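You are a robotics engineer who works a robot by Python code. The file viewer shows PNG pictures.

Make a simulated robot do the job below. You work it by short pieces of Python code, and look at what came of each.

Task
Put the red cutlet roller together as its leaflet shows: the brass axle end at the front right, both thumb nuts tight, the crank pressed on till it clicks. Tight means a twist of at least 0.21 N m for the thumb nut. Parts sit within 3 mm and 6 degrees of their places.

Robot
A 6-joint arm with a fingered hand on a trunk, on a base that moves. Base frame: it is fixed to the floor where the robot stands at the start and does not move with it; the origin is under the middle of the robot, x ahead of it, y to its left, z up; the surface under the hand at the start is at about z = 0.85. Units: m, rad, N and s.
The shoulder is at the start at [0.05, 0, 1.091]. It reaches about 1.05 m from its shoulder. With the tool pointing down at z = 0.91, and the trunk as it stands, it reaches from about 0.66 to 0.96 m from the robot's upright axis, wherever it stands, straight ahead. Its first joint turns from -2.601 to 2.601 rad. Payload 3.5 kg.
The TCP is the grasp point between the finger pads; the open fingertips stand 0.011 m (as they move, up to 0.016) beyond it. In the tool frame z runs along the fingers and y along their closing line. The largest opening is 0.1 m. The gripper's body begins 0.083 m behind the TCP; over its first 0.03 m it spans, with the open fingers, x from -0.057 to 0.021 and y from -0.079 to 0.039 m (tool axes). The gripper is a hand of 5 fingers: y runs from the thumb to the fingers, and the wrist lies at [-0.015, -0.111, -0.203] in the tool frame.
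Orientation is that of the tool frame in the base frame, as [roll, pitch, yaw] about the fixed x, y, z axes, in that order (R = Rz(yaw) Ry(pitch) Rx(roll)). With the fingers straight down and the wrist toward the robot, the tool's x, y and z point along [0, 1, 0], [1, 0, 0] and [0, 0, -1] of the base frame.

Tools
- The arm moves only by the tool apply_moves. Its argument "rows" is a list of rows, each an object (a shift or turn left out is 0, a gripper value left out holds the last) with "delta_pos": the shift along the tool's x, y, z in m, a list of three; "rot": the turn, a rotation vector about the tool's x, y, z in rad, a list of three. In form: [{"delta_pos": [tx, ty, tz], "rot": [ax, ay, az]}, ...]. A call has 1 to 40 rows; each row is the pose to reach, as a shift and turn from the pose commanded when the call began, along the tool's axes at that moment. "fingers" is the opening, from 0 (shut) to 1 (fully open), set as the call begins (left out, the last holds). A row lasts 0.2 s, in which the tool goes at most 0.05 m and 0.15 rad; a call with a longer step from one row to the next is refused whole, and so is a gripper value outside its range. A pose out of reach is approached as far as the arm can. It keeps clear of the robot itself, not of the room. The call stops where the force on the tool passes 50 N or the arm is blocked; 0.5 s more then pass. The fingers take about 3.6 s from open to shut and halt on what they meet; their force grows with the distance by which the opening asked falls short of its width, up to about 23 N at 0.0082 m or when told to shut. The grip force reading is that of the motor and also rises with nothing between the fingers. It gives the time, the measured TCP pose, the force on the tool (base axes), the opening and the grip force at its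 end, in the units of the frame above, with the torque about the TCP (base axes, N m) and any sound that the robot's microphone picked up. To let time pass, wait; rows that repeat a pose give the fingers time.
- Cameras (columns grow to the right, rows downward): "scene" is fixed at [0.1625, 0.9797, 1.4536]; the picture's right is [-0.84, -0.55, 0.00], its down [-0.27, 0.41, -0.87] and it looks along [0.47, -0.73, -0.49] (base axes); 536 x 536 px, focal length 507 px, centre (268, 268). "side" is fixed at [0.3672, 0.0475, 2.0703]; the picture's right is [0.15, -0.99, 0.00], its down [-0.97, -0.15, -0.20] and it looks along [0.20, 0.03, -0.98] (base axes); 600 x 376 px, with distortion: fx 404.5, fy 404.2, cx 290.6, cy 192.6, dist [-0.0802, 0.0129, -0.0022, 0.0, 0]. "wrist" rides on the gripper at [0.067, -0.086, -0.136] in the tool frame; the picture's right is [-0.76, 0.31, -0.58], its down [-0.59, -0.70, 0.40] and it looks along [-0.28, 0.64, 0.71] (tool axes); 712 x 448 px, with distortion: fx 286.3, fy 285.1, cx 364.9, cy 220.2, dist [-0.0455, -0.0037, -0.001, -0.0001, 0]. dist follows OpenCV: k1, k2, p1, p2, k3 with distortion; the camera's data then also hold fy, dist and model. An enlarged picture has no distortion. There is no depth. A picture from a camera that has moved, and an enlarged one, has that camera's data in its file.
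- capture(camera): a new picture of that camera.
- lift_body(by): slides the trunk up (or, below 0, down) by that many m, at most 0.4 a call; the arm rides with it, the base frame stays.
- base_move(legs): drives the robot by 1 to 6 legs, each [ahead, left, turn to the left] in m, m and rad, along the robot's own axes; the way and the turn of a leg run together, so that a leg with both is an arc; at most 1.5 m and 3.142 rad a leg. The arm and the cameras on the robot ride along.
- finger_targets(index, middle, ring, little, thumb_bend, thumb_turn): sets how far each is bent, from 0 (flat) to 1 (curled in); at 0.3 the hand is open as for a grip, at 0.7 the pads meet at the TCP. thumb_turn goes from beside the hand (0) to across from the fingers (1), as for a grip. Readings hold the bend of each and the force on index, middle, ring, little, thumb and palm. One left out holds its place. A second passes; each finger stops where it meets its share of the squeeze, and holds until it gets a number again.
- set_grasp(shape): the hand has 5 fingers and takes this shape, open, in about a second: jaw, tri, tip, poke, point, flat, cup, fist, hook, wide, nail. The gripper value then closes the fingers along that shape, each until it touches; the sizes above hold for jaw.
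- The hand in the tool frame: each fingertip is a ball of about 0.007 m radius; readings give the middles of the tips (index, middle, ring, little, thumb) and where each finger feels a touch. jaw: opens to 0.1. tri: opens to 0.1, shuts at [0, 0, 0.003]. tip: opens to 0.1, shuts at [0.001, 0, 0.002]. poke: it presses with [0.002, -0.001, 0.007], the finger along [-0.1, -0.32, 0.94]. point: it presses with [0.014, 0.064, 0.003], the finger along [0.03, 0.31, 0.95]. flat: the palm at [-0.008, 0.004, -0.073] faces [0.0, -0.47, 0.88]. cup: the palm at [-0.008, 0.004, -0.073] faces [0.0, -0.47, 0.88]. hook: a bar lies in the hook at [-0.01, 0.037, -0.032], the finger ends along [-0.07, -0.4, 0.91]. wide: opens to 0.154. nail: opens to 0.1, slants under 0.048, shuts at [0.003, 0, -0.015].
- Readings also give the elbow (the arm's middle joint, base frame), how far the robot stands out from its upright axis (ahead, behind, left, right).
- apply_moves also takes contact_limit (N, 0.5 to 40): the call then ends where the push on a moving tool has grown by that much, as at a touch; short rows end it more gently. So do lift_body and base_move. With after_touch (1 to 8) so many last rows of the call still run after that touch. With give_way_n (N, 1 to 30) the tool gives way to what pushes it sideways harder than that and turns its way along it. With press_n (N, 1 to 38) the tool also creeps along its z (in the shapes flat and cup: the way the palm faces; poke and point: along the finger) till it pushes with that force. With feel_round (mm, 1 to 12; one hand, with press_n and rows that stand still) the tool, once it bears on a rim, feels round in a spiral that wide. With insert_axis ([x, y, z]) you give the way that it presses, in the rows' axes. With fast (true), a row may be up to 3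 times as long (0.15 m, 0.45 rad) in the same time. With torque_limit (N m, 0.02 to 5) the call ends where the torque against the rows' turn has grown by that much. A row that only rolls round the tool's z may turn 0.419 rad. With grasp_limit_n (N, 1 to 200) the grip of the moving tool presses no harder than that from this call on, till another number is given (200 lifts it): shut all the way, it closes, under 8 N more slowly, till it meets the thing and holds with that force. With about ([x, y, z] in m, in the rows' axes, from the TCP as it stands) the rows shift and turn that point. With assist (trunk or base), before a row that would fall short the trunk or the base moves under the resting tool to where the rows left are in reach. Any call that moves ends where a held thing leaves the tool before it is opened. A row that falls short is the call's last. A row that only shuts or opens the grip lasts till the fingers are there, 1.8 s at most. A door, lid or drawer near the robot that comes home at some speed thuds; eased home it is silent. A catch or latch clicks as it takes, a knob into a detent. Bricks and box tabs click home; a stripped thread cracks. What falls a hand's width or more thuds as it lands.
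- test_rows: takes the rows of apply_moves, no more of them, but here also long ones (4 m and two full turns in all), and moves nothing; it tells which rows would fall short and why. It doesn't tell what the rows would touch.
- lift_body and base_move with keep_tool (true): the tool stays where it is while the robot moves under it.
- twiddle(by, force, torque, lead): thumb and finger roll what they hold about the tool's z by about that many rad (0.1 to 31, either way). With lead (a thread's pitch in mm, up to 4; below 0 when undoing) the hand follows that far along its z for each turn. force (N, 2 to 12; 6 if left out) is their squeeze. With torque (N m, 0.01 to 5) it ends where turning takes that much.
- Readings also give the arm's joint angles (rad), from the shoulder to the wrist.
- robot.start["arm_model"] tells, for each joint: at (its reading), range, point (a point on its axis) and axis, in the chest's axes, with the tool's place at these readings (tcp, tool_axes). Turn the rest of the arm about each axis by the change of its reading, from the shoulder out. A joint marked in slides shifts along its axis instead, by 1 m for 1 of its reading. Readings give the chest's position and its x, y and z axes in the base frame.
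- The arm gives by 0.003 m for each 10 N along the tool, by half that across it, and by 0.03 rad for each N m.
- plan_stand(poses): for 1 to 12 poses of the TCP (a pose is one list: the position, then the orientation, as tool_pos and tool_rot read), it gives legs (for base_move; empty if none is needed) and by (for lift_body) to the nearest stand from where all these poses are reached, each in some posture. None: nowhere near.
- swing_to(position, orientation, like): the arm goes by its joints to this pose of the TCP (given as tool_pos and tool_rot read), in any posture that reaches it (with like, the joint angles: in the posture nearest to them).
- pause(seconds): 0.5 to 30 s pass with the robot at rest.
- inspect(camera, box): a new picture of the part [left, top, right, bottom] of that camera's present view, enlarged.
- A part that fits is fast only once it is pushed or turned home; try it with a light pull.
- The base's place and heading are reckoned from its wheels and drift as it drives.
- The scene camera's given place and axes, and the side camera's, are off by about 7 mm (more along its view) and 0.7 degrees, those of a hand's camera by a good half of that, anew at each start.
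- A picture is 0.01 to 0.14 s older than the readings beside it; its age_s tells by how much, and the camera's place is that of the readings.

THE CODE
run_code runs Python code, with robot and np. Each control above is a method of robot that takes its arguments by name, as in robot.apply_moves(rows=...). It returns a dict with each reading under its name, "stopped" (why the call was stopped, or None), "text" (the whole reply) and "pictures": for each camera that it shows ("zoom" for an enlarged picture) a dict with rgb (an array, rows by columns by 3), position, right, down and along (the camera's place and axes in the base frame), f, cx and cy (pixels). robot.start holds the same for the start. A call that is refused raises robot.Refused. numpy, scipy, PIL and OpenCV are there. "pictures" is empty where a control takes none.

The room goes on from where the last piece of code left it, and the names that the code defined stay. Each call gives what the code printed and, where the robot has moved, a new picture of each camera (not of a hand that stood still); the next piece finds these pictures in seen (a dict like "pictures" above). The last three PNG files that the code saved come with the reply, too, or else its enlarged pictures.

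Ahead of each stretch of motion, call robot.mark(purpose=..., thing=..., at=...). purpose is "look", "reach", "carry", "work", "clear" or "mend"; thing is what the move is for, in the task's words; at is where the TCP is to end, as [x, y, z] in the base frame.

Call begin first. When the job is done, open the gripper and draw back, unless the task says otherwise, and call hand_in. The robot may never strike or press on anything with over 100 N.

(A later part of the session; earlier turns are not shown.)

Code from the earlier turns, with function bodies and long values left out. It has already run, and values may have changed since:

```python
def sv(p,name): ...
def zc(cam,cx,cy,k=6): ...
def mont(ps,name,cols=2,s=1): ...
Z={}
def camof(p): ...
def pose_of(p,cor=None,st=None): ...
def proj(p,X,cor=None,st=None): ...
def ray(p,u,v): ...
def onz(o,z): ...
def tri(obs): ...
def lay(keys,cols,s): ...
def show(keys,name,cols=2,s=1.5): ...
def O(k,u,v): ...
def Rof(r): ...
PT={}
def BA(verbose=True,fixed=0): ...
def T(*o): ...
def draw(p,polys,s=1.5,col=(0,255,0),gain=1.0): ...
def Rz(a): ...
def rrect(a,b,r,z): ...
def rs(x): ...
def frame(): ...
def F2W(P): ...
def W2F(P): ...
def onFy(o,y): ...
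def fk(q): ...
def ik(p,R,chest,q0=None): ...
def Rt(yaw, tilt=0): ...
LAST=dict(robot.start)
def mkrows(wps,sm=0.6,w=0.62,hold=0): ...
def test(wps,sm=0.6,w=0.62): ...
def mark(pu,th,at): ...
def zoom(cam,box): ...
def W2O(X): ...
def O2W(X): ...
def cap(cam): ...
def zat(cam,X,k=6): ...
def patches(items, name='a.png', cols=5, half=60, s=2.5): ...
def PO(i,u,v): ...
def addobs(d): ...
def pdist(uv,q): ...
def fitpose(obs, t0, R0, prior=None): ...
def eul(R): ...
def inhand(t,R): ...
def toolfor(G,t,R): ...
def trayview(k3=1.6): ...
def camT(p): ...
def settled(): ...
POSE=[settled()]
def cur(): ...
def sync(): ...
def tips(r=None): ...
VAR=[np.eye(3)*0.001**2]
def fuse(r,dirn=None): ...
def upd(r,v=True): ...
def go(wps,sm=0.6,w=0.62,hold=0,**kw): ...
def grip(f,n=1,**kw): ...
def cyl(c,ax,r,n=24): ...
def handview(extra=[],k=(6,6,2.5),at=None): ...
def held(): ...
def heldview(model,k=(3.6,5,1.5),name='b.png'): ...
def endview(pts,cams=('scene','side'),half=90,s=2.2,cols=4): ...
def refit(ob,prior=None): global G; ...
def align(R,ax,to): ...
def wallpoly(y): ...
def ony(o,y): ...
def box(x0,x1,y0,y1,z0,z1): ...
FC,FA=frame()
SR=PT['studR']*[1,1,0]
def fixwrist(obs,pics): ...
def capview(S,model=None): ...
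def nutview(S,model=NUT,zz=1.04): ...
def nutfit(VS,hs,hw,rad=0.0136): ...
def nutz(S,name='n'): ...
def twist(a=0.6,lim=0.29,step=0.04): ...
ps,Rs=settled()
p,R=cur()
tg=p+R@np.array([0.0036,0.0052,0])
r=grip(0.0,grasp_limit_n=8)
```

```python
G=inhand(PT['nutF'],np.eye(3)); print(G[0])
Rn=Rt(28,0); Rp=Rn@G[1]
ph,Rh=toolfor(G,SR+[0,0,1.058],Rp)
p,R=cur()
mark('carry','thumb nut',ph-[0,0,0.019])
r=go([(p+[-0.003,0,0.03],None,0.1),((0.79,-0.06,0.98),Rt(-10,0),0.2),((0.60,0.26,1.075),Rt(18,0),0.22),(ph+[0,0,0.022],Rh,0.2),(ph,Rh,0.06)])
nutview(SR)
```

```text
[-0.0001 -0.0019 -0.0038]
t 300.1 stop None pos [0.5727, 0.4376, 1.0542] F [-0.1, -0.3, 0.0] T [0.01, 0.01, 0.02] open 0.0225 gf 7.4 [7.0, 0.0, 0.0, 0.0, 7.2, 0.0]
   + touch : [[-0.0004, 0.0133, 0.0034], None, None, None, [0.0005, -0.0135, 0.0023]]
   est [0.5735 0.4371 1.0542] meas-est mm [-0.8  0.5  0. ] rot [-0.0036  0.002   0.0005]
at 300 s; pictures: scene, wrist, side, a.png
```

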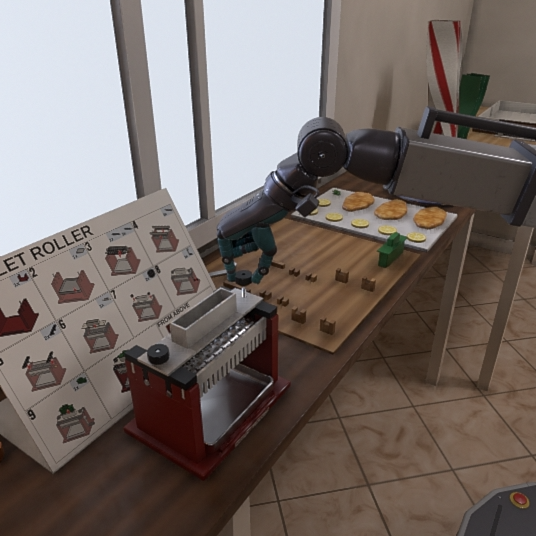

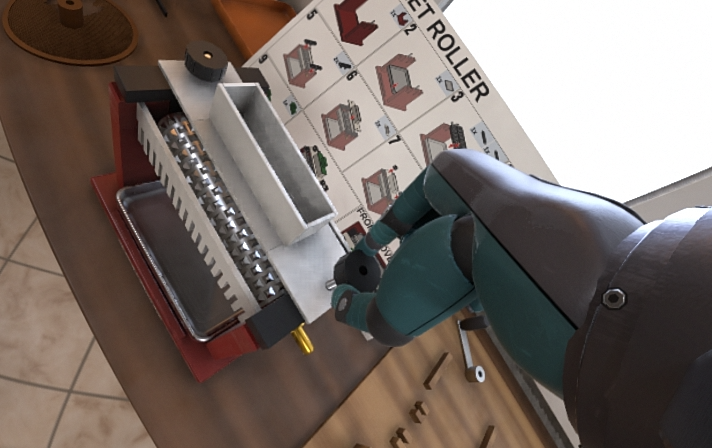

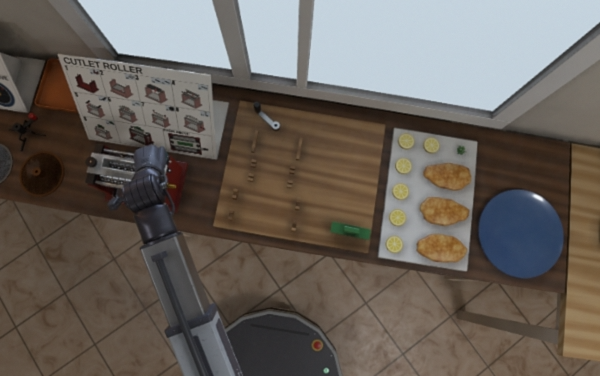

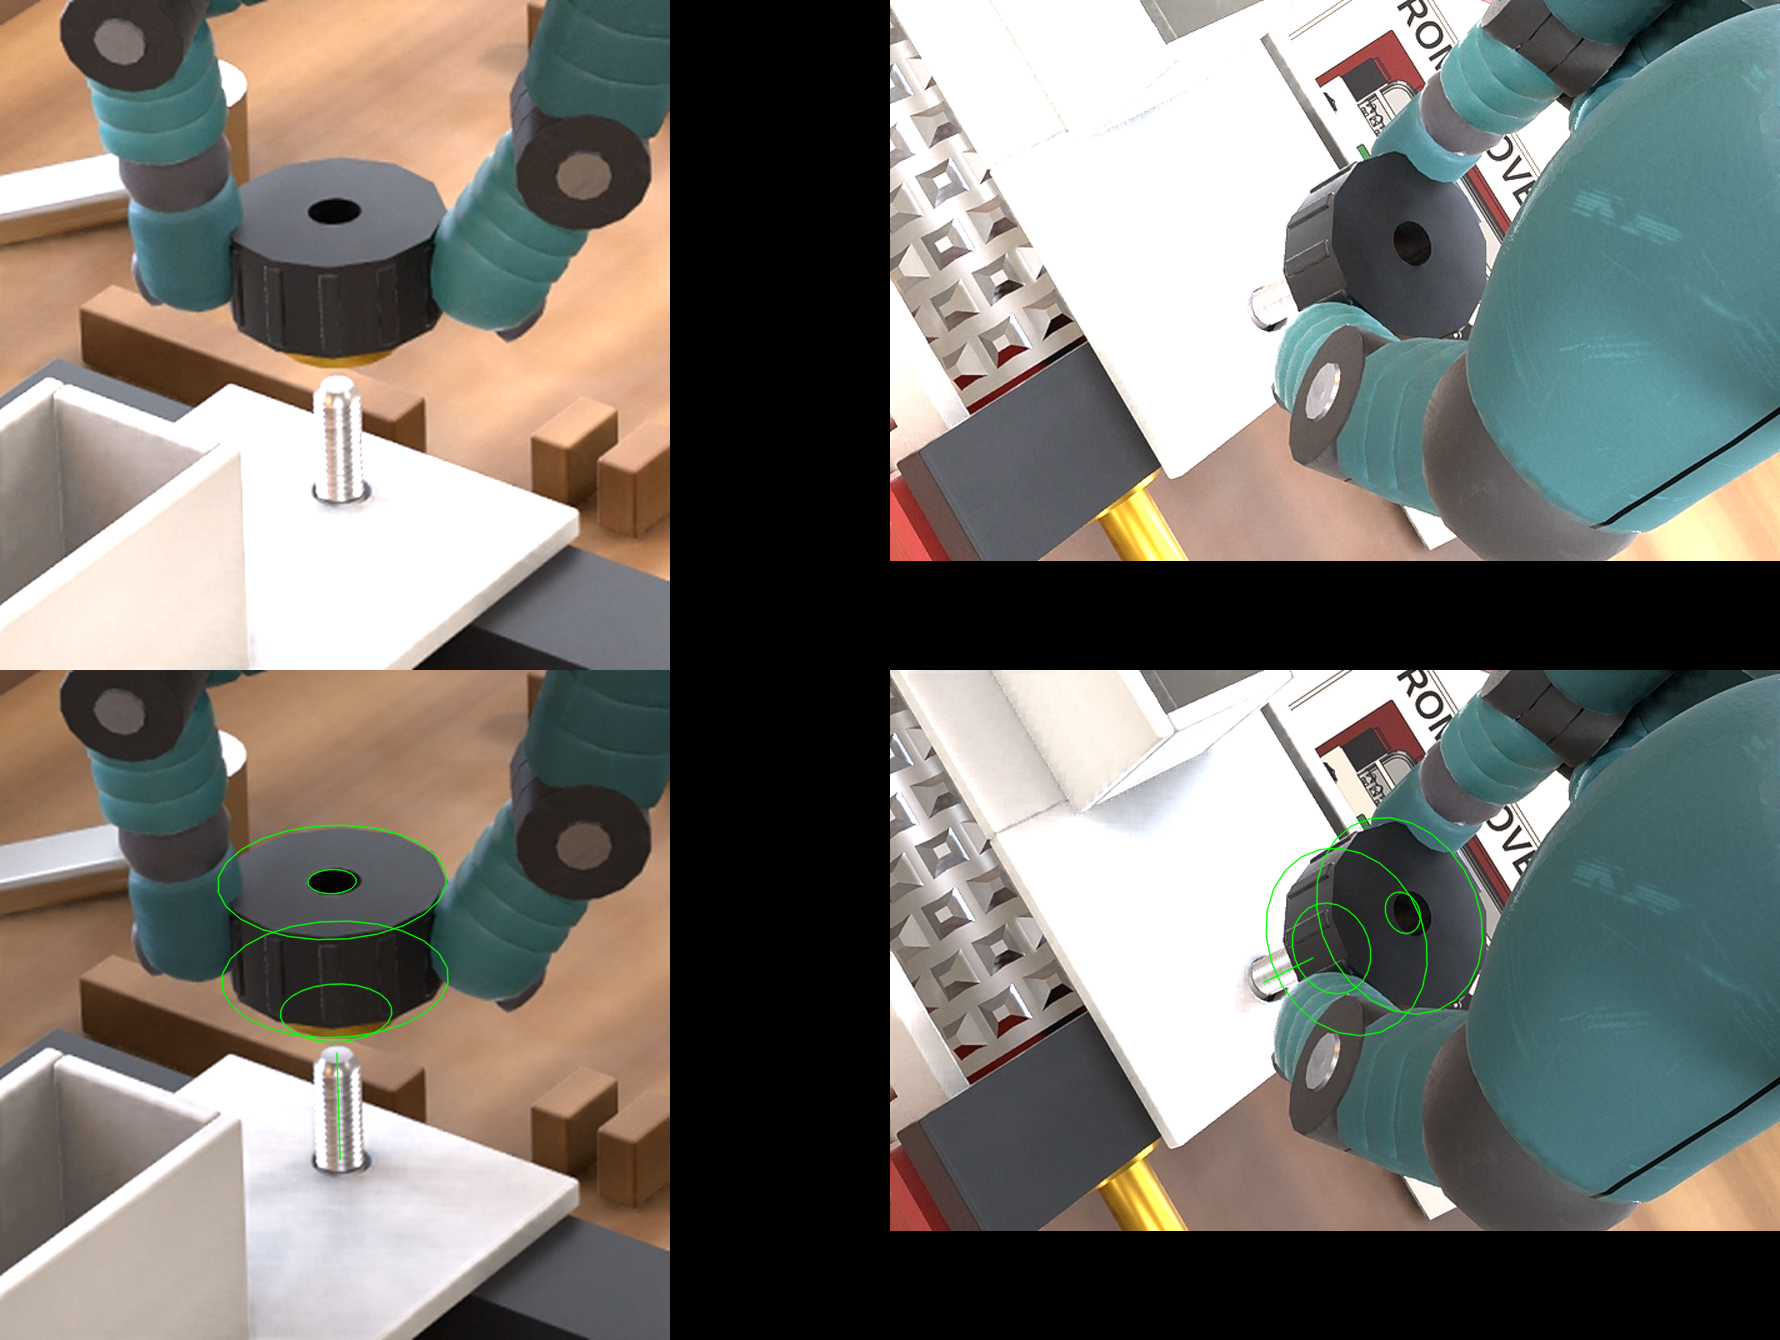

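```python
c1=onz(O('h1',579,513),1.017); c2=onz(O('h1',241,452),1.049); c3=onz(O('h1',342,491),1.017); c4=onz(O('h1',246,637),1.017); print(W2F(c1),W2F(c2),c3,onz(O('h1',337,383),1.033))
fixwrist([(c1,O('h3',1175,477)),(c2,O('h3',1171,68)),(c3,O('h3',1268.5,308))],[Z['h3']])
t,R=nutfit([(247,177),(291,162),(347,158),(398,164),(436,185),None,None,(385,261),(322,267),(264,258),(230,235)],(334.5,211),(1412.5,243.5))
print(t-SR, t+R@[0,0,-0.018]-SR)
```

```text
[-0.0284 -0.1071  1.017 ] [-0.0155 -0.055   1.049 ] [0.5718 0.436  1.017 ] [0.572 0.436 1.033]
wrist fix [-0.0021  0.0008  0.0002 -0.0025 -0.0002  0.0024] [ 0.8 -0.1 -1.4 -0.3  0.5  0.4]
res mm [ 0.   0.3  0.  -0.1 -0.  -0.3  0.1  0.1 -0.2  0.2 -0.7  0.1  0.   0.   0.6 -0.1  0.4  0.   0.  -0.   0.  -0.   0.1 -0.1  0.1 -0.1  0.1 -0.1]
part in frame [-0.0005 -0.0949  1.0581] [-0.6591 -0.131  47.2576]
axis [-0.0099  0.0062  0.9999]
[-0.0005 -0.      1.0581] [-0.0003 -0.0002  1.0401]
at 300 s; pictures: none, as the robot has not moved
```

```python
p,R=cur(); d=np.array([0.0003,0.0001,0])
r=go([(p+d+[0,0,-0.004],None,0.02),(p+d+[0,0,-0.0205],None,0.014)],sm=0.4,contact_limit=3)
nutz(SR); nutview(SR)
```

```text
t 302.4 stop stopped in row 9: the force on the tool changed by as much as was asked; the commanded pose now lies on the row's line, as far along as the tool got pos [0.5735, 0.438, 1.0365] F [-0.5, 3.0, -0.5] T [0.01, -0.04, -0.02] open 0.0217 gf 7.6 [7.7, 0.0, 0.0, 0.0, 6.3, 0.1]
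   + touch : [[-0.0002, 0.011, 0.0042], None, None, None, [0.0024, -0.0142, 0.0017]]
   est [0.5737 0.4373 1.0365] meas-est mm [-0.2  0.7  0. ] rot [-0.0041  0.0017  0.0004]
nut top z 1.0386 side err mm 0.01 px 682
at 302 s; pictures: scene, wrist, side, a.png
```

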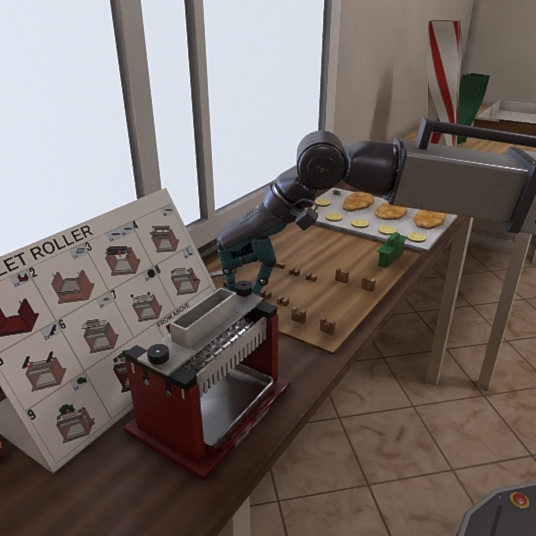

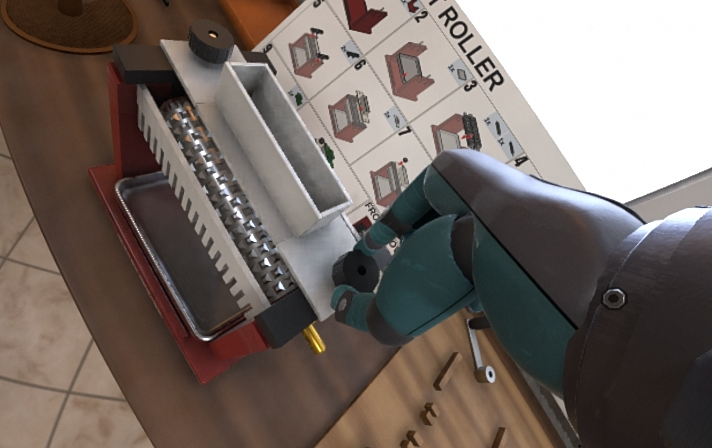

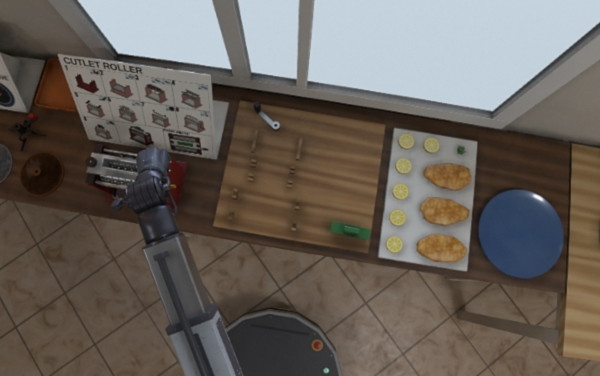

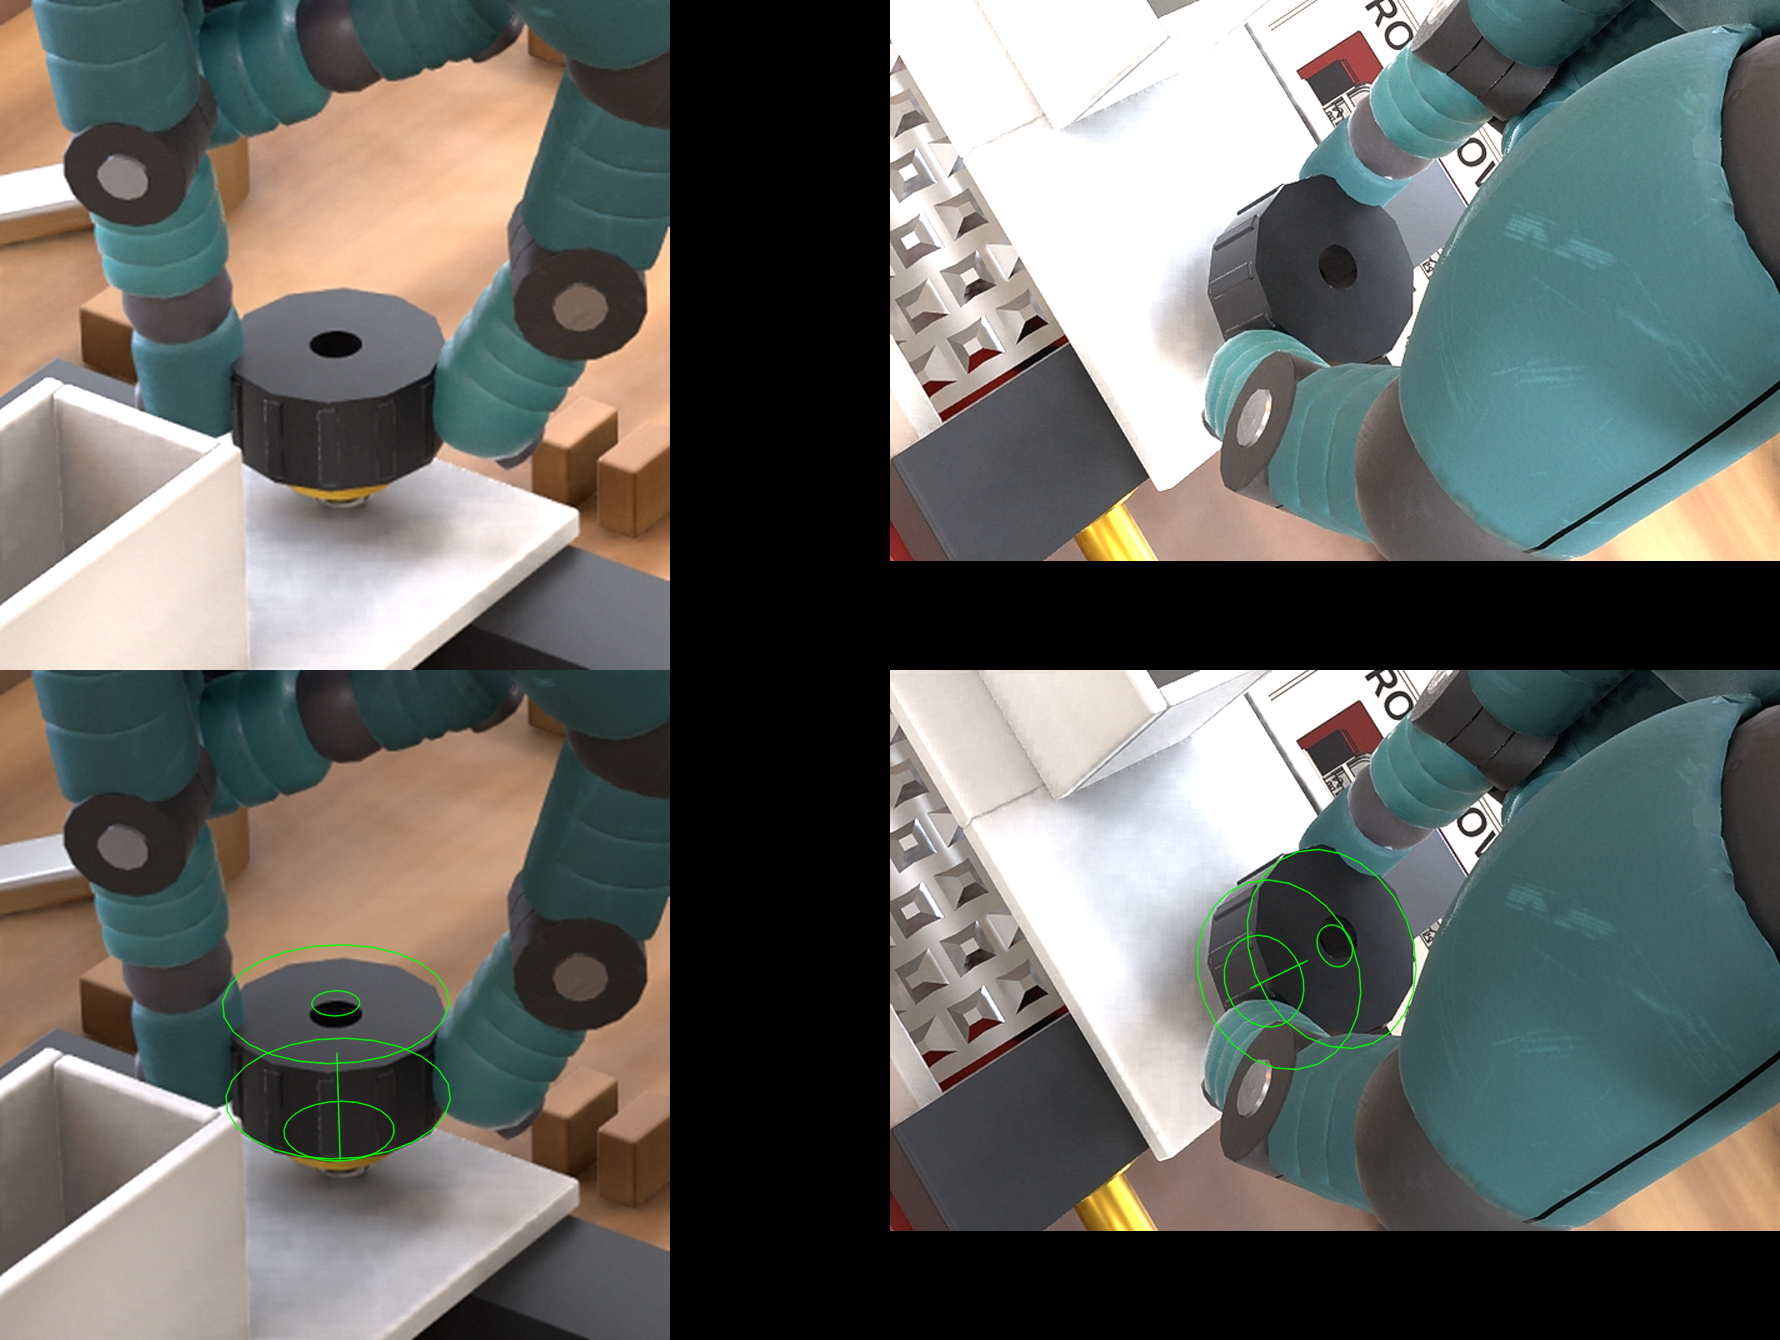

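```python
p,R=cur(); mark('work','thumb nut',np.r_[SR[:2],1.031])
r=go([(p+R@np.array([0.0008,-0.0008,0.0018]),None,0.01)],sm=0.3)
r=upd(robot.twiddle(by=6.3,lead=1.1,force=6,torque=0.1)); fuse(r,np.array([0,0,1.])); print(r['fingertips']); nutz(SR)
```

```text
t 303.1 stop None pos [0.5735, 0.4378, 1.0361] F [0.5, 4.6, 2.1] T [0.03, -0.03, -0.07] open 0.0217 gf 7.7 [9.0, 0.0, 0.0, 0.1, 5.8, 0.0]
   + touch : [[0.0002, 0.0133, 0.0039], None, None, None, [0.0025, -0.0141, 0.0018]]
   est [0.5728 0.4377 1.0354] meas-est mm [0.7 0.1 0.7] rot [-0.0044 -0.0006 -0.0006]
t 323.6 stop None pos [0.5724, 0.4363, 1.0326] F [0.0, 0.1, -0.3] T [0.01, -0.03, 0.02] open 0.0241 gf 0.0 [0.0, 0.0, 0.0, 0.1, 0.1, 0.0]
   + fingers rolled : 6.353
   + strokes : 10
   est [0.5727 0.4374 1.0326] meas-est mm [-0.3 -1.1 -0. ] rot [ 0.0002 -0.0005  0.0004]
[[0.0092, 0.0199, 0.0045], [-0.0086, -0.015, -0.0368], [-0.0246, -0.0171, -0.0454], [-0.0329, -0.0159, -0.0537], [-0.007, -0.0212, 0.0031]]
nut top z 1.0372 side err mm 0.02 px 687
at 324 s; pictures: scene, wrist, side, 549_zoom.png
```

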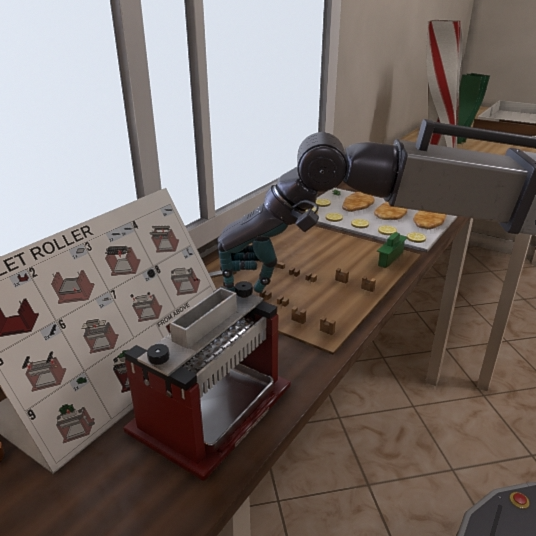

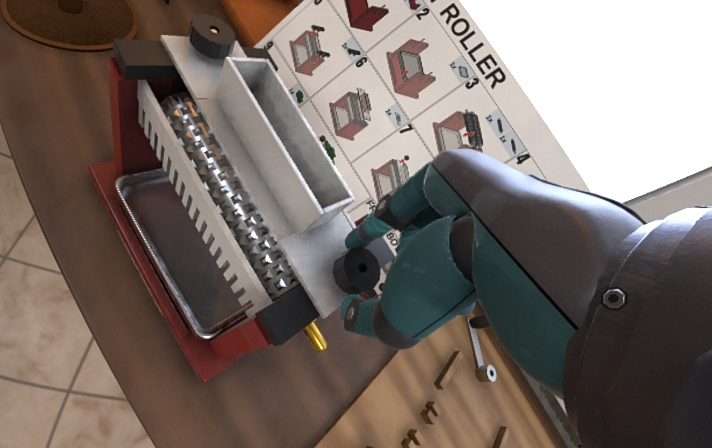

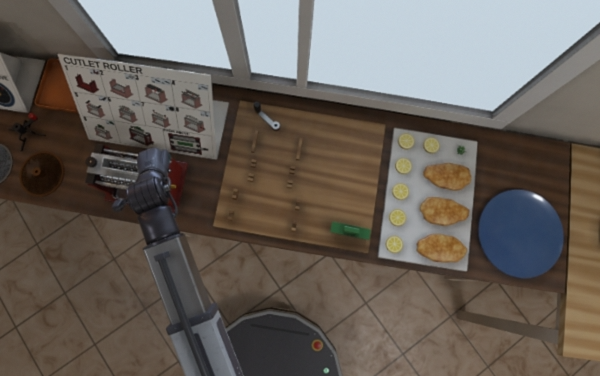

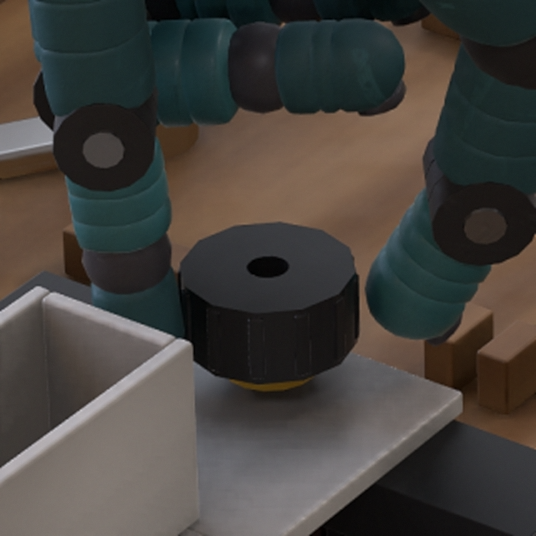

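```python
p,R=cur()
r=go([(p+R@np.array([0,-0.001,-0.0003]),None,0.01)],sm=0.1,grasp_limit_n=200)
r=upd(robot.twiddle(by=14,lead=0.9,force=6,torque=0.28)); fuse(r,np.array([0,0,1.])); print(r['text']); nutz(SR)
```

```text
t 324.3 stop None pos [0.571, 0.4359, 1.0315] F [-0.1, -0.4, -0.4] T [0.02, 0.01, 0.0] open 0.0284 gf 0.0 [0.0, 0.1, 0.0, 0.0, 0.0, 0.0]
   est [0.5717 0.4368 1.0322] meas-est mm [-0.7 -0.9 -0.7] rot [ 0.0002 -0.0004  0.0004]
t 414.6 stop the twist at the wrist rose to the torque asked for pos [0.5654, 0.4353, 1.0318] F [0.2, -0.5, -0.3] T [-0.02, 0.02, 0.06] open 0.0477 gf 0.1 [0.0, 0.0, 0.1, 0.0, 0.0, 0.0]
   + fingers rolled : 13.718
   + strokes : 19
   est [0.5707 0.4366 1.0318] meas-est mm [-5.3 -1.3 -0. ] rot [ 0.0043  0.0027 -0.0027]
time_s: 414.6
tool_pos: [0.5654, 0.4353, 1.0318]
tool_rot: [-3.139, -0.003, 2.062]
force: [0.2, -0.5, -0.3]
wrist_torque: [-0.02, 0.02, 0.06]
opening: 0.0477
grasp_force: 0.1
shape: tip
bend: [0.51, 0.91, 0.94, 0.96, 0.51, 1.0]
finger forces: [0.0, 0.0, 0.1, 0.0, 0.0, 0.0]
fingertips: [[0.0004, 0.0302, 0.0037], [-0.0087, -0.0117, -0.0322], [-0.0224, -0.0163, -0.0415], [-0.0331, -0.016, -0.0493], [0.0, -0.0311, 0.0032]]
joint angles: [-0.529, 1.707, 0.0, 0.14, -0.023, -1.065, 0.044]
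elbow: [0.3911, 0.3183, 1.2233]
trunk travel left (down, up): [-0.645, 0.065]
robot x, y, heading: [-0.1029, 0.0588, -0.002]
stands out: [0.721, 0.332, 0.416, 0.32]
chest position: [-0.105, 0.0614, 1.1496]
chest axes: [[1.0, -0.0011, 0.0007], [0.0011, 1.0, -0.0014], [-0.0007, 0.0014, 1.0]]
fingers rolled: 13.718
strokes: 19
stopped: the twist at the wrist rose to the torque asked for
nut top z 1.0349 side err mm 0.03 px 552
at 415 s; pictures: scene, wrist, side, 553_zoom.png
```

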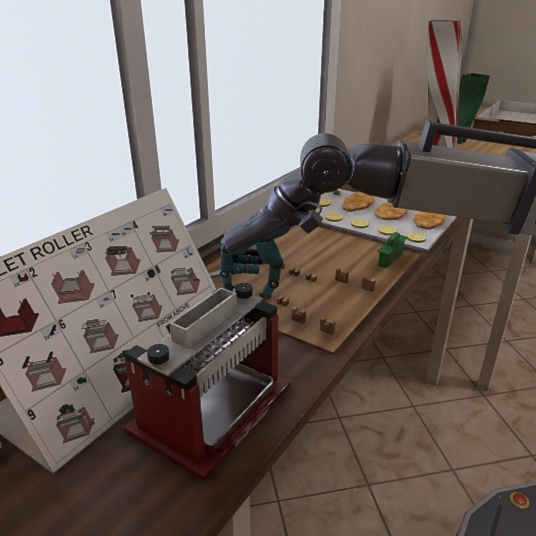

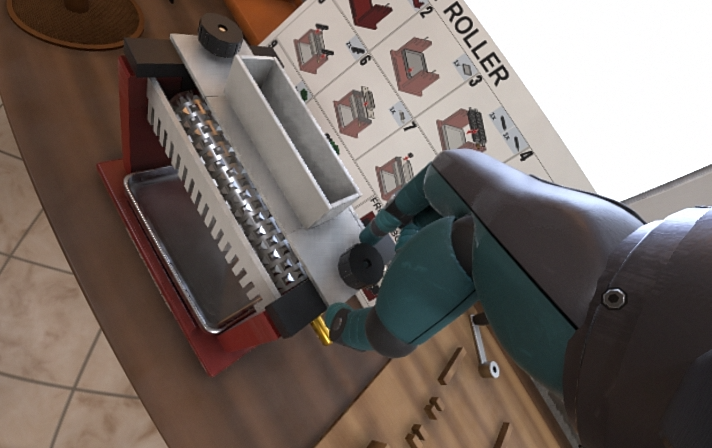

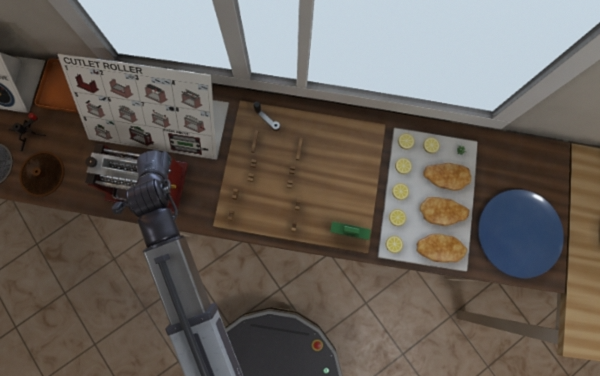

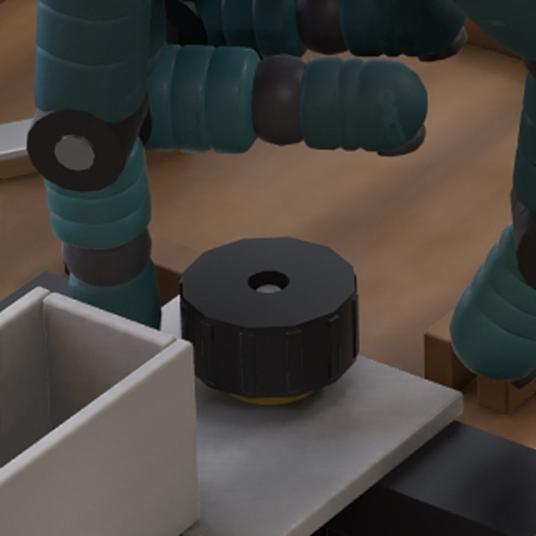

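```python
Z['n0']=Z['n']
ps,Rs=settled(); print(ps)
POSE[0]=((np.array(LAST['tool_pos'])+ps)/2,cur()[1]); VAR[0]=np.eye(3)*0.001**2
pw=zat('wrist',SR+[0,0,1.035],3.5); Z['h3']=pw; Z['h1']=zat('scene',SR+[0,0,1.037],6)
lay(['h1','h3'],2,1.25); mont([draw(Z[k],list(tips())+[np.array([SR+[0,0,1.035]])],1.25,gain=1.6) for k in ['h1','h3']],'a.png'); print(cur())
```

```text
[0.5669 0.4363 1.0307]
(array([0.5662, 0.4358, 1.0312]), array([[-0.4697,  0.8828,  0.0006],
       [ 0.8828,  0.4697,  0.0012],
       [ 0.0007,  0.0011, -1.    ]]))
at 415 s; pictures: a.png
```

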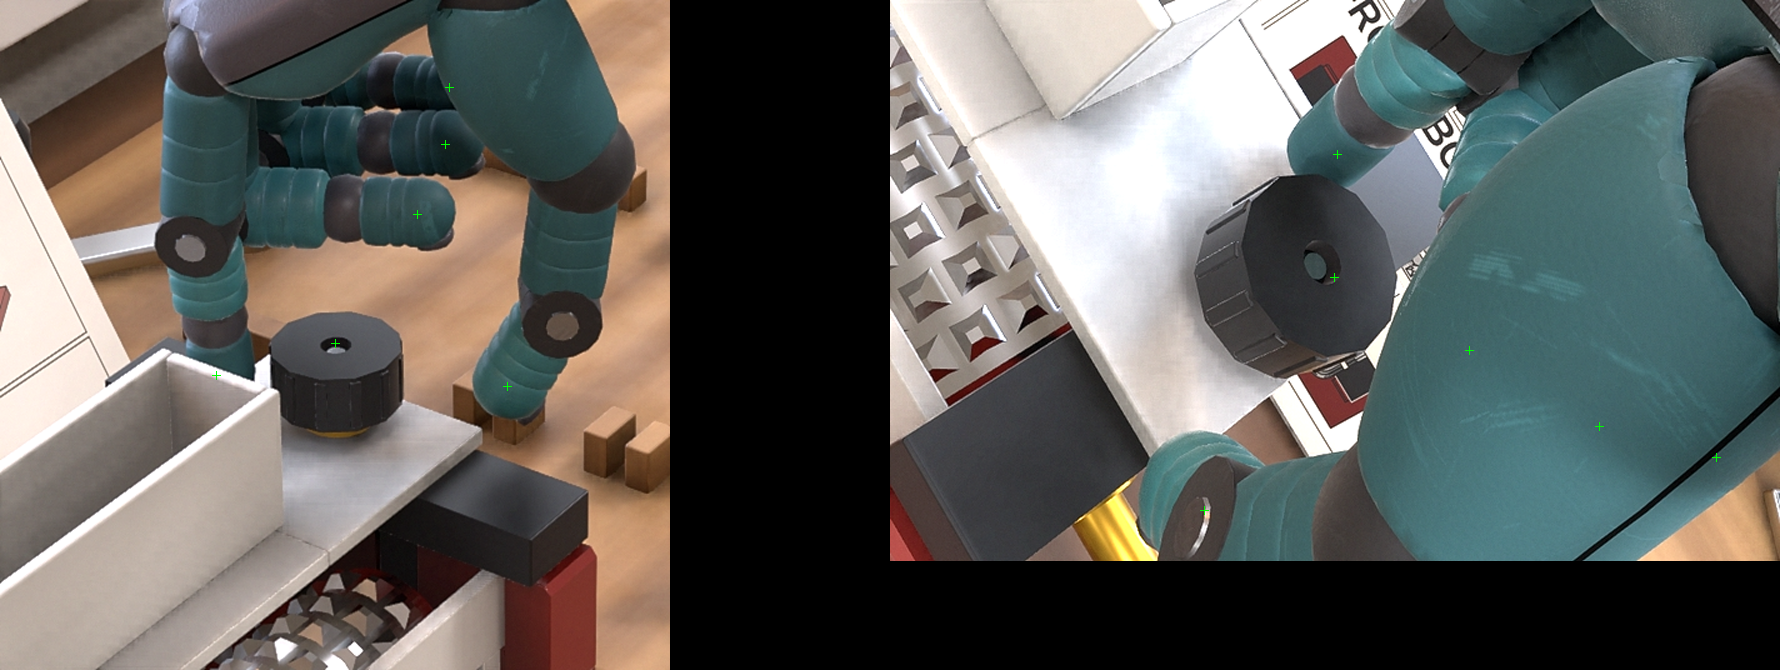

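```python
ps,Rs=settled()
for z in (1.034,1.035,1.036):
    e=Rs.T@(onz(O('h3',1321.5,261.5),z)-ps); print(z,e,'TCP implied',SR+[0,0,1.035]-Rs@e)
p,R=cur(); print(R.T@(SR+[0,0,1.035]-p))
```

```text
1.034 [-0.0005  0.006  -0.0033] TCP implied [0.5666 0.4336 1.0317]
1.035 [-0.      0.0053 -0.0043] TCP implied [0.5674 0.4335 1.0307]
1.036 [ 0.0005  0.0046 -0.0053] TCP implied [0.5682 0.4334 1.0297]
[-0.0027  0.0053 -0.0038]
at 415 s; pictures: none, as the robot has not moved
```

```python
POSE[0]=(np.array([0.5664,0.4345,1.0312]),cur()[1])
p,R=cur(); tg=p+R@np.array([-0.001,0.0062,0]); mark('work','thumb nut',tg)
r=go([(tg,None,0.02)],sm=0.2,fingers=0.36)
r=grip(0.0); print(r['fingertips'])
if r['grasp_force']>15 and np.linalg.norm(r['force'])<8:
    r=twist(a=0.48)
nutz(SR); mont([draw(Z[k],[],1.25,gain=2) for k in ['n0','n']],'a.png')
```

```text
t 415.6 stop None pos [0.5719, 0.438, 1.0306] F [0.0, -0.1, 1.2] T [0.01, 0.01, -0.02] open 0.0385 gf 0.0 [0.0, 0.1, 0.0, 0.1, 0.0, 0.0]
   est [0.5722 0.4371 1.031 ] meas-est mm [-0.3  0.9 -0.4] rot [ 0.0047  0.0033 -0.0013]
t 417.3 stop None pos [0.5718, 0.4375, 1.0305] F [-0.9, -0.9, -0.6] T [0.04, -0.03, -0.02] open 0.0214 gf 23.3 [19.7, 0.0, 0.0, 0.1, 21.0, 0.1]
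   + mean force : [-0.09, -0.51, -0.08]
   + touch : [[0.0008, 0.0124, 0.0043], None, None, None, [0.0003, -0.0117, 0.002]]
   est [0.572  0.4373 1.0308] meas-est mm [-0.2  0.2 -0.3] rot [ 0.002  -0.0002  0.0019]
[[0.0015, 0.016, 0.0033], [-0.0079, -0.0152, -0.0414], [-0.0225, -0.0188, -0.0483], [-0.0316, -0.019, -0.0567], [-0.0002, -0.017, 0.0013]]
t 420.2 stop stopped in row 10: the torque grew by the amount asked; the commanded pose is now the measured one pos [0.5735, 0.4381, 1.0318] F [0.7, 0.9, 0.2] T [0.0, -0.02, 0.33] open 0.0208 gf 23.2 [24.6, 0.1, 0.0, 0.1, 23.9, 0.1]
   + touch : [[0.0012, 0.0126, 0.0033], None, None, None, [-0.0021, -0.0132, 0.0023]]
   est [0.5724 0.4375 1.0311] meas-est mm [1.1 0.6 0.7] rot [-0.0029 -0.0012  0.    ]
turned 0.33862904349478207 [[0.0015, 0.0164, 0.0045], [-0.0079, -0.0145, -0.0494], [-0.0233, -0.0194, -0.0549], [-0.0318, -0.0175, -0.0632], [-0.0039, -0.0176, 0.0019]]
nut top z 1.0348 side err mm 0.04 px 516
at 420 s; pictures: scene, wrist, side, a.png
```

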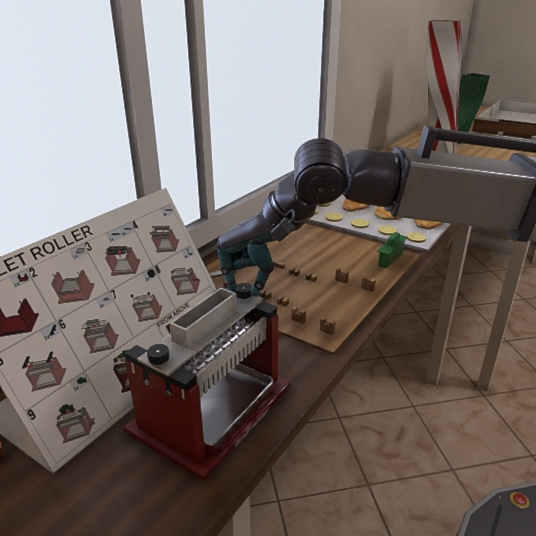

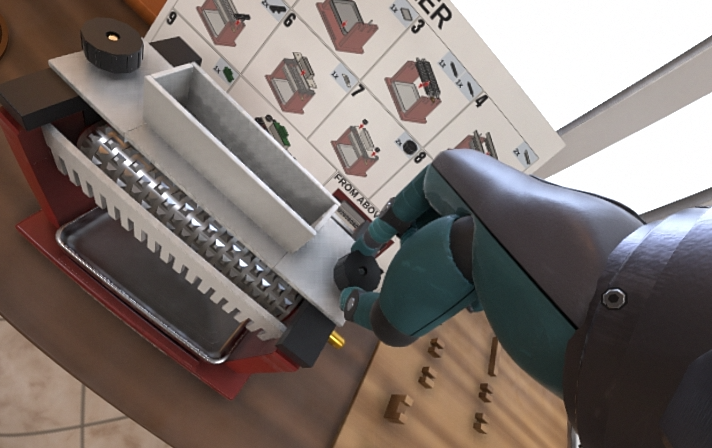

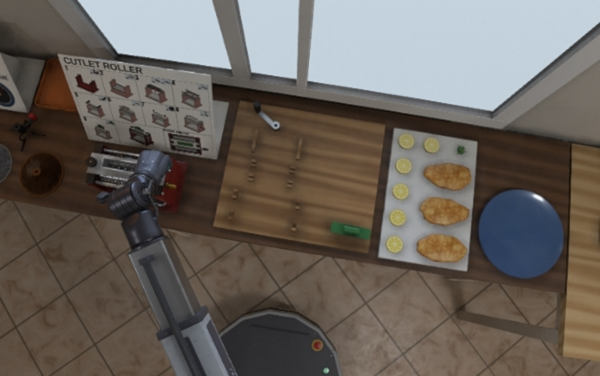

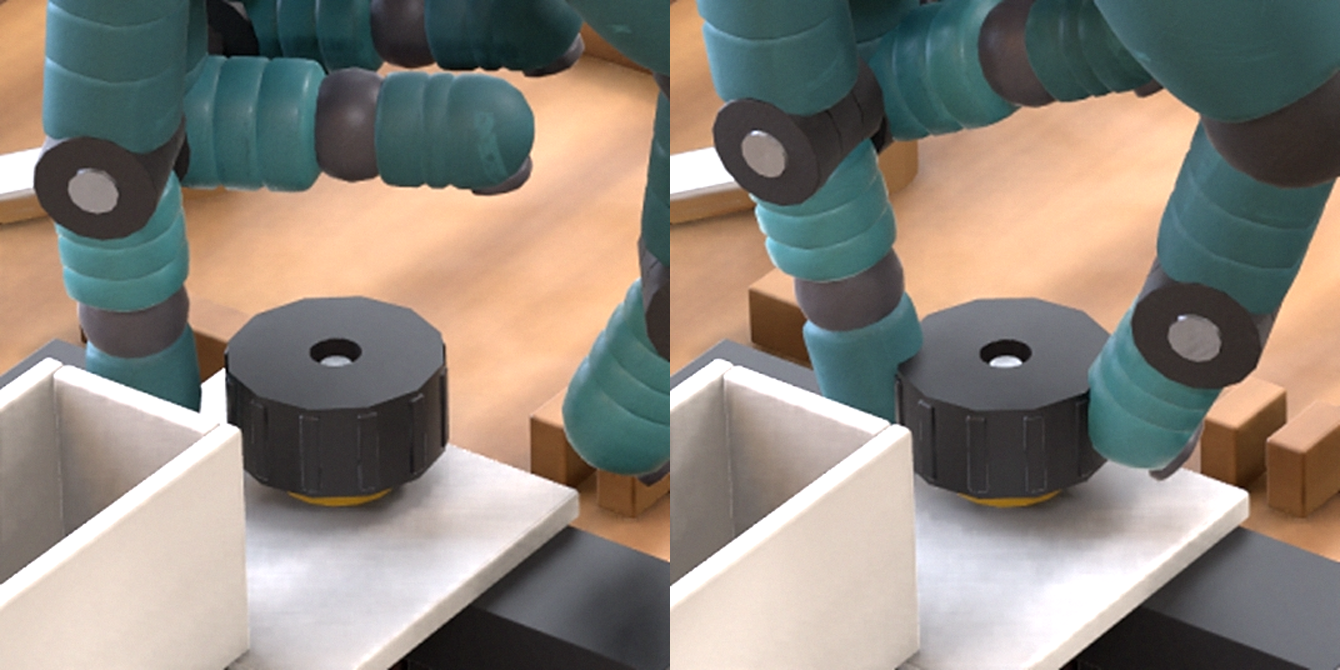

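```python
am=robot.start['arm_model']; print(am)
ch=np.array(LAST['chest position'])
def Rpl(al):
    a=np.radians(al); y=np.array([-np.sin(a),0,-np.cos(a)]); z=np.array([0,1.,0]); return Rz(FA)@np.array([np.cross(y,z),y,z]).T
for psi in (25,40,55,70,85):
    q=ik(np.array([0.806,0.166,0.876]),Rt(psi,0),ch,np.array(LAST['joint angles']))
    out=[]
    for s in (-2,2):
        q0=q.copy(); q0[6]=s
        q2=ik(np.array([0.551,0.405,0.976]),Rpl(55-psi),ch,q0); out.append(q2)
    print(psi,q,*out,sep='\n   ')
Z['c1']=zat('side',np.array([0.828,0.198,0.88]),8); Z['c2']=zc('side',188,135,6)
show(['c1','c2','w_crank'],'a.png',2,1.3)
```

```text
{'at': [0.79622, 1.92981, 0.0, 0.21398, 0.44768, -1.457, -0.7388], 'range': [[-2.56563, 2.56563], [0.66323, 2.40855], [0.0, 0.0], [0.0, 0.33161], [-2.86234, 2.86234], [-2.00713, 2.00713], [-3.00197, 3.00197]], 'point': [[0.0508, 0.0003, -0.1297], [0.0509, 0.0004, 0.0003], [0.2867, -0.2405, 0.1266], [0.44, -0.397, 0.2088], [0.44, -0.397, 0.2088], [0.5055, -0.4639, 0.2439], [0.5446, -0.4639, 0.1919]], 'axis': [[-0.0008, -0.0004, -1.0], [-0.7147, -0.6994, 0.0008], [0.0, 0.0, 0.0], [0.6551, -0.669, 0.351], [0.6551, -0.669, 0.351], [-0.5382, -0.7394, -0.4046], [0.6011, -0.0003, -0.7991]], 'slides': [False, False, False, True, False, False, False], 'tcp': [0.6166, -0.4489, 0.0408], 'tool_axes': [[0.0, 1.0, -0.0003], [1.0, 0.0, -0.0008], [-0.0008, -0.0003, -1.0]]}
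25
   [-0.0567  1.4795 -0.      0.2902  0.2915 -0.8891 -0.495 ]
   [-0.2131  1.4662 -0.      0.1847  1.0104 -1.633  -4.249 ]
   [-0.2131  1.4662 -0.      0.1847  1.0104 -1.633   2.0345]
40
   [-0.0269  1.4816  0.      0.3081  0.4615 -0.9989 -0.8279]
   [-0.223   1.4733 -0.      0.1564  0.9552 -1.4819 -4.4464]
   [-0.223   1.4733 -0.      0.1564  0.9552 -1.4819  1.8371]
55
   [-0.0054  1.4842  0.      0.3318  0.5708 -1.1414 -1.1062]
   [-0.2341  1.4685  0.      0.1281  0.9297 -1.315  -4.6487]
   [-0.2341  1.4685 -0.      0.1281  0.9297 -1.315   1.6348]
70
   [ 0.0066  1.4871  0.      0.3593  0.6296 -1.2985 -1.3442]
   [-0.2459  1.4506 -0.      0.1017  0.9414 -1.1378 -4.8689]
   [-0.2459  1.4506 -0.      0.1017  0.9414 -1.1378  1.4146]
85
   [ 0.0093  1.4899 -0.      0.3884  0.6486 -1.4585 -1.5578]
   [-0.2574  1.4191 -0.      0.0795  1.0052 -0.9597 -5.1266]
   [-0.2574  1.4191 -0.      0.0795  1.0052 -0.9597  1.1569]
at 420 s; pictures: a.png
```

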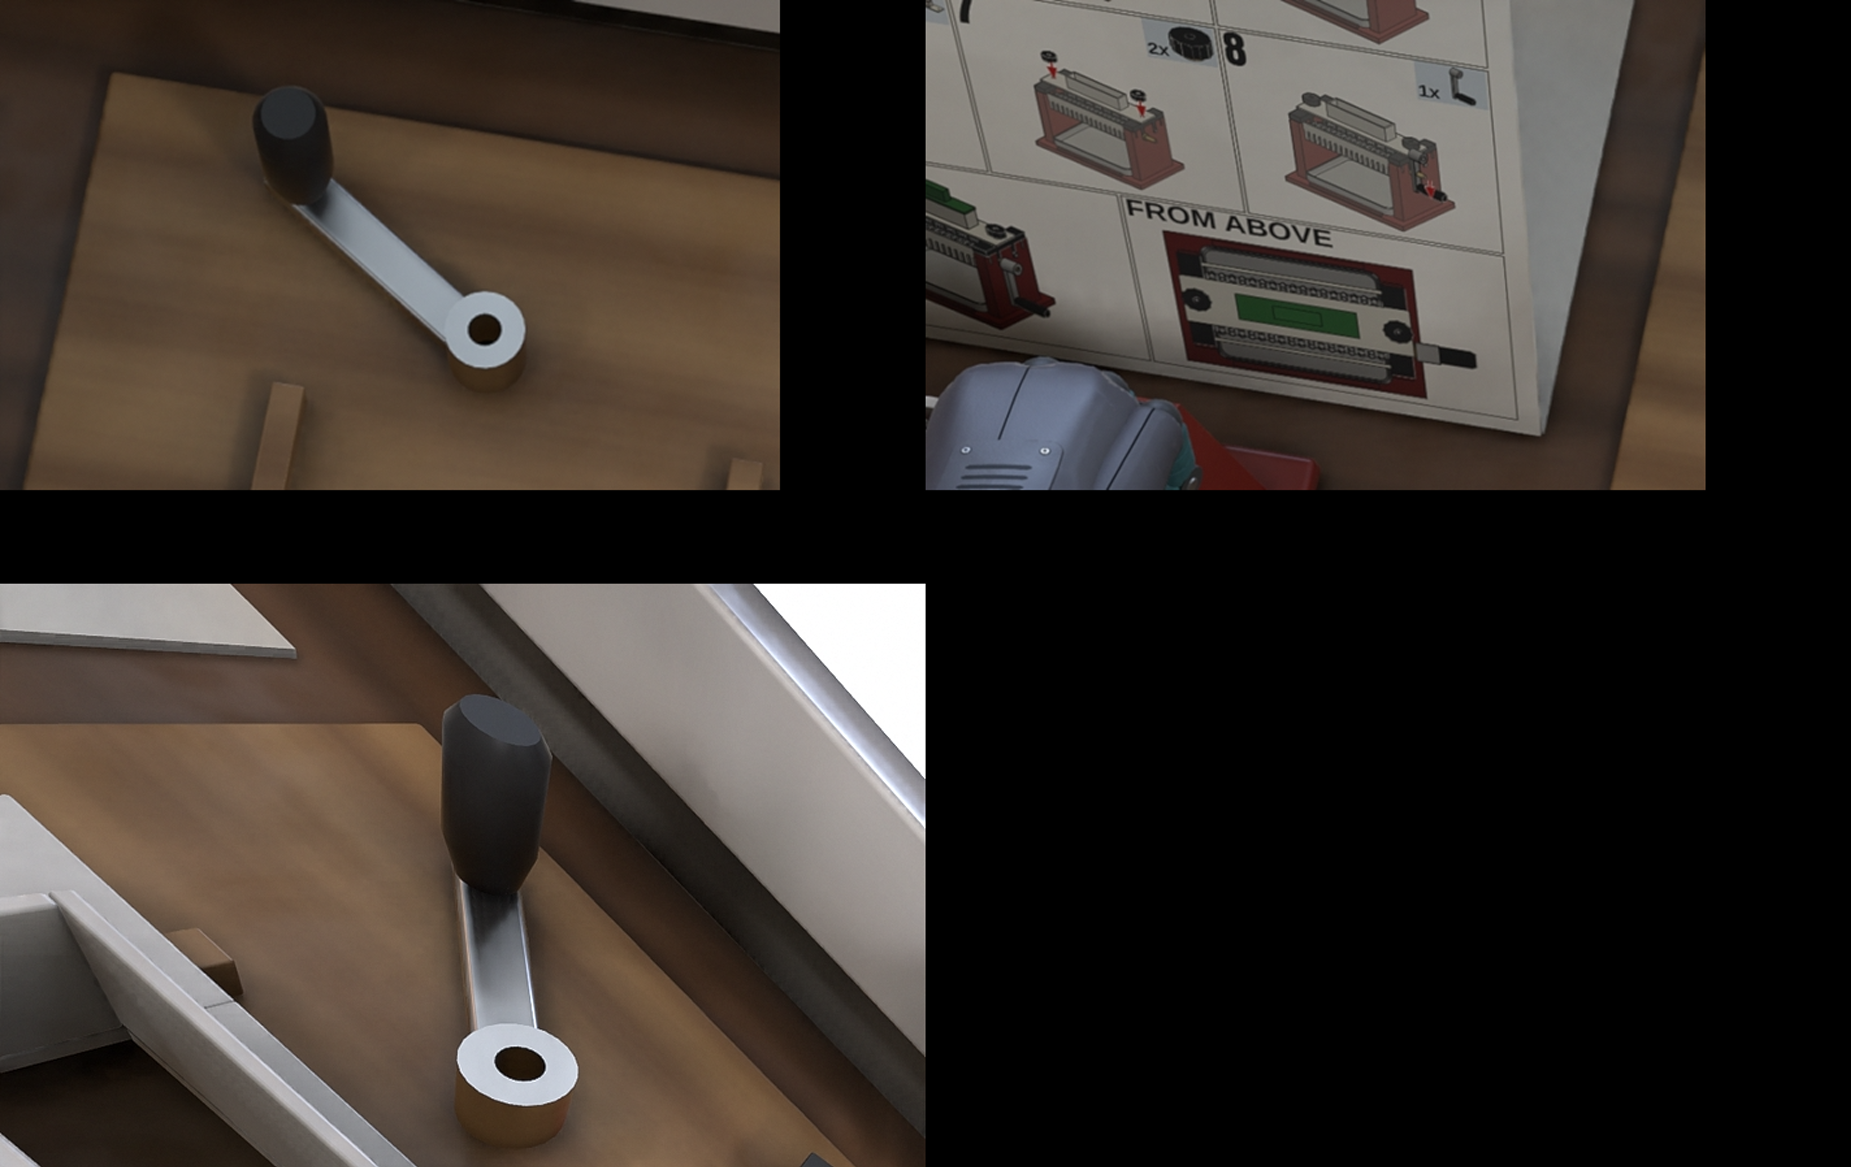

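```python
hub,e=T(O('c1',485,329),O('w_crank',520,1064)); hd,e2=T(O('c1',288,113),O('w_crank',501,720)); print(hub,e,hd,e2,PT['hub'])
h=onz(O('c1',485,329),0.881); print(h, 'dia',np.linalg.norm(onz(O('c1',446,329),0.881)-onz(O('c1',524.5,329),0.881)),'bore',np.linalg.norm(onz(O('c1',468,329),0.881)-onz(O('c1',502,329),0.881)))
print('handle dia',np.linalg.norm(onz(O('c1',253,125),0.905)-onz(O('c1',329,125),0.905)))
a=(onz(O('c1',333,182),0.864)+onz(O('c1',298,207),0.864))/2; b=(onz(O('c1',463,297),0.864)+onz(O('c1',445,337),0.864))/2
d1=onz(O('c1',333,182),0.864)-onz(O('c1',463,297),0.864); d2=onz(O('c1',298,207),0.864)-onz(O('c1',445,337),0.864)
print(np.degrees(np.arctan2(d1[1],d1[0])),np.degrees(np.arctan2(d2[1],d2[0])), np.degrees(np.arctan2(*(hd-hub)[1::-1])),np.linalg.norm((hd-hub)[:2]))
print({k:v for k,v in PT.items() if 'h' in k.lower()})
Z['ax1']=zat('side',np.array([0.551,0.41,0.976]),10); Z['ax2']=zat('wrist',np.array([0.551,0.41,0.976]),4)
mont([draw(Z[k],[cyl(F2W([-0.021,y,0.976]),[0,1,0],0.005) for y in (-0.109,-0.131)],1.3,gain=1.5) for k in ('ax1','ax2')],'a.png')
```

```text
[0.8072 0.1659 0.8791] [1.  1.6] [0.8509 0.2301 0.9146] [1.3 2.1] [0.8059 0.1659 0.8813]
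[0.806  0.1658 0.881 ] dia 0.023381979729620975 bore 0.010127227677057522
handle dia 0.022405905534863033
56.07749866890654 56.165574245750456 55.71408383476542 0.07765346019461601
{'chL': array([0.7494, 0.2476, 0.8749]), 'chR': array([0.7461, 0.0583, 0.8749]), 'hub': array([0.8059, 0.1659, 0.8813]), 'thumbdisc': array([ 0.5532, -0.4396,  1.1502]), 'chFR': array([0.774 , 0.0453, 0.8748]), 'chNL': array([0.7216, 0.2607, 0.8749]), 'chFL': array([0.777 , 0.2601, 0.875 ]), 'chNR': array([0.7187, 0.0461, 0.8748])}
at 420 s; pictures: a.png
```

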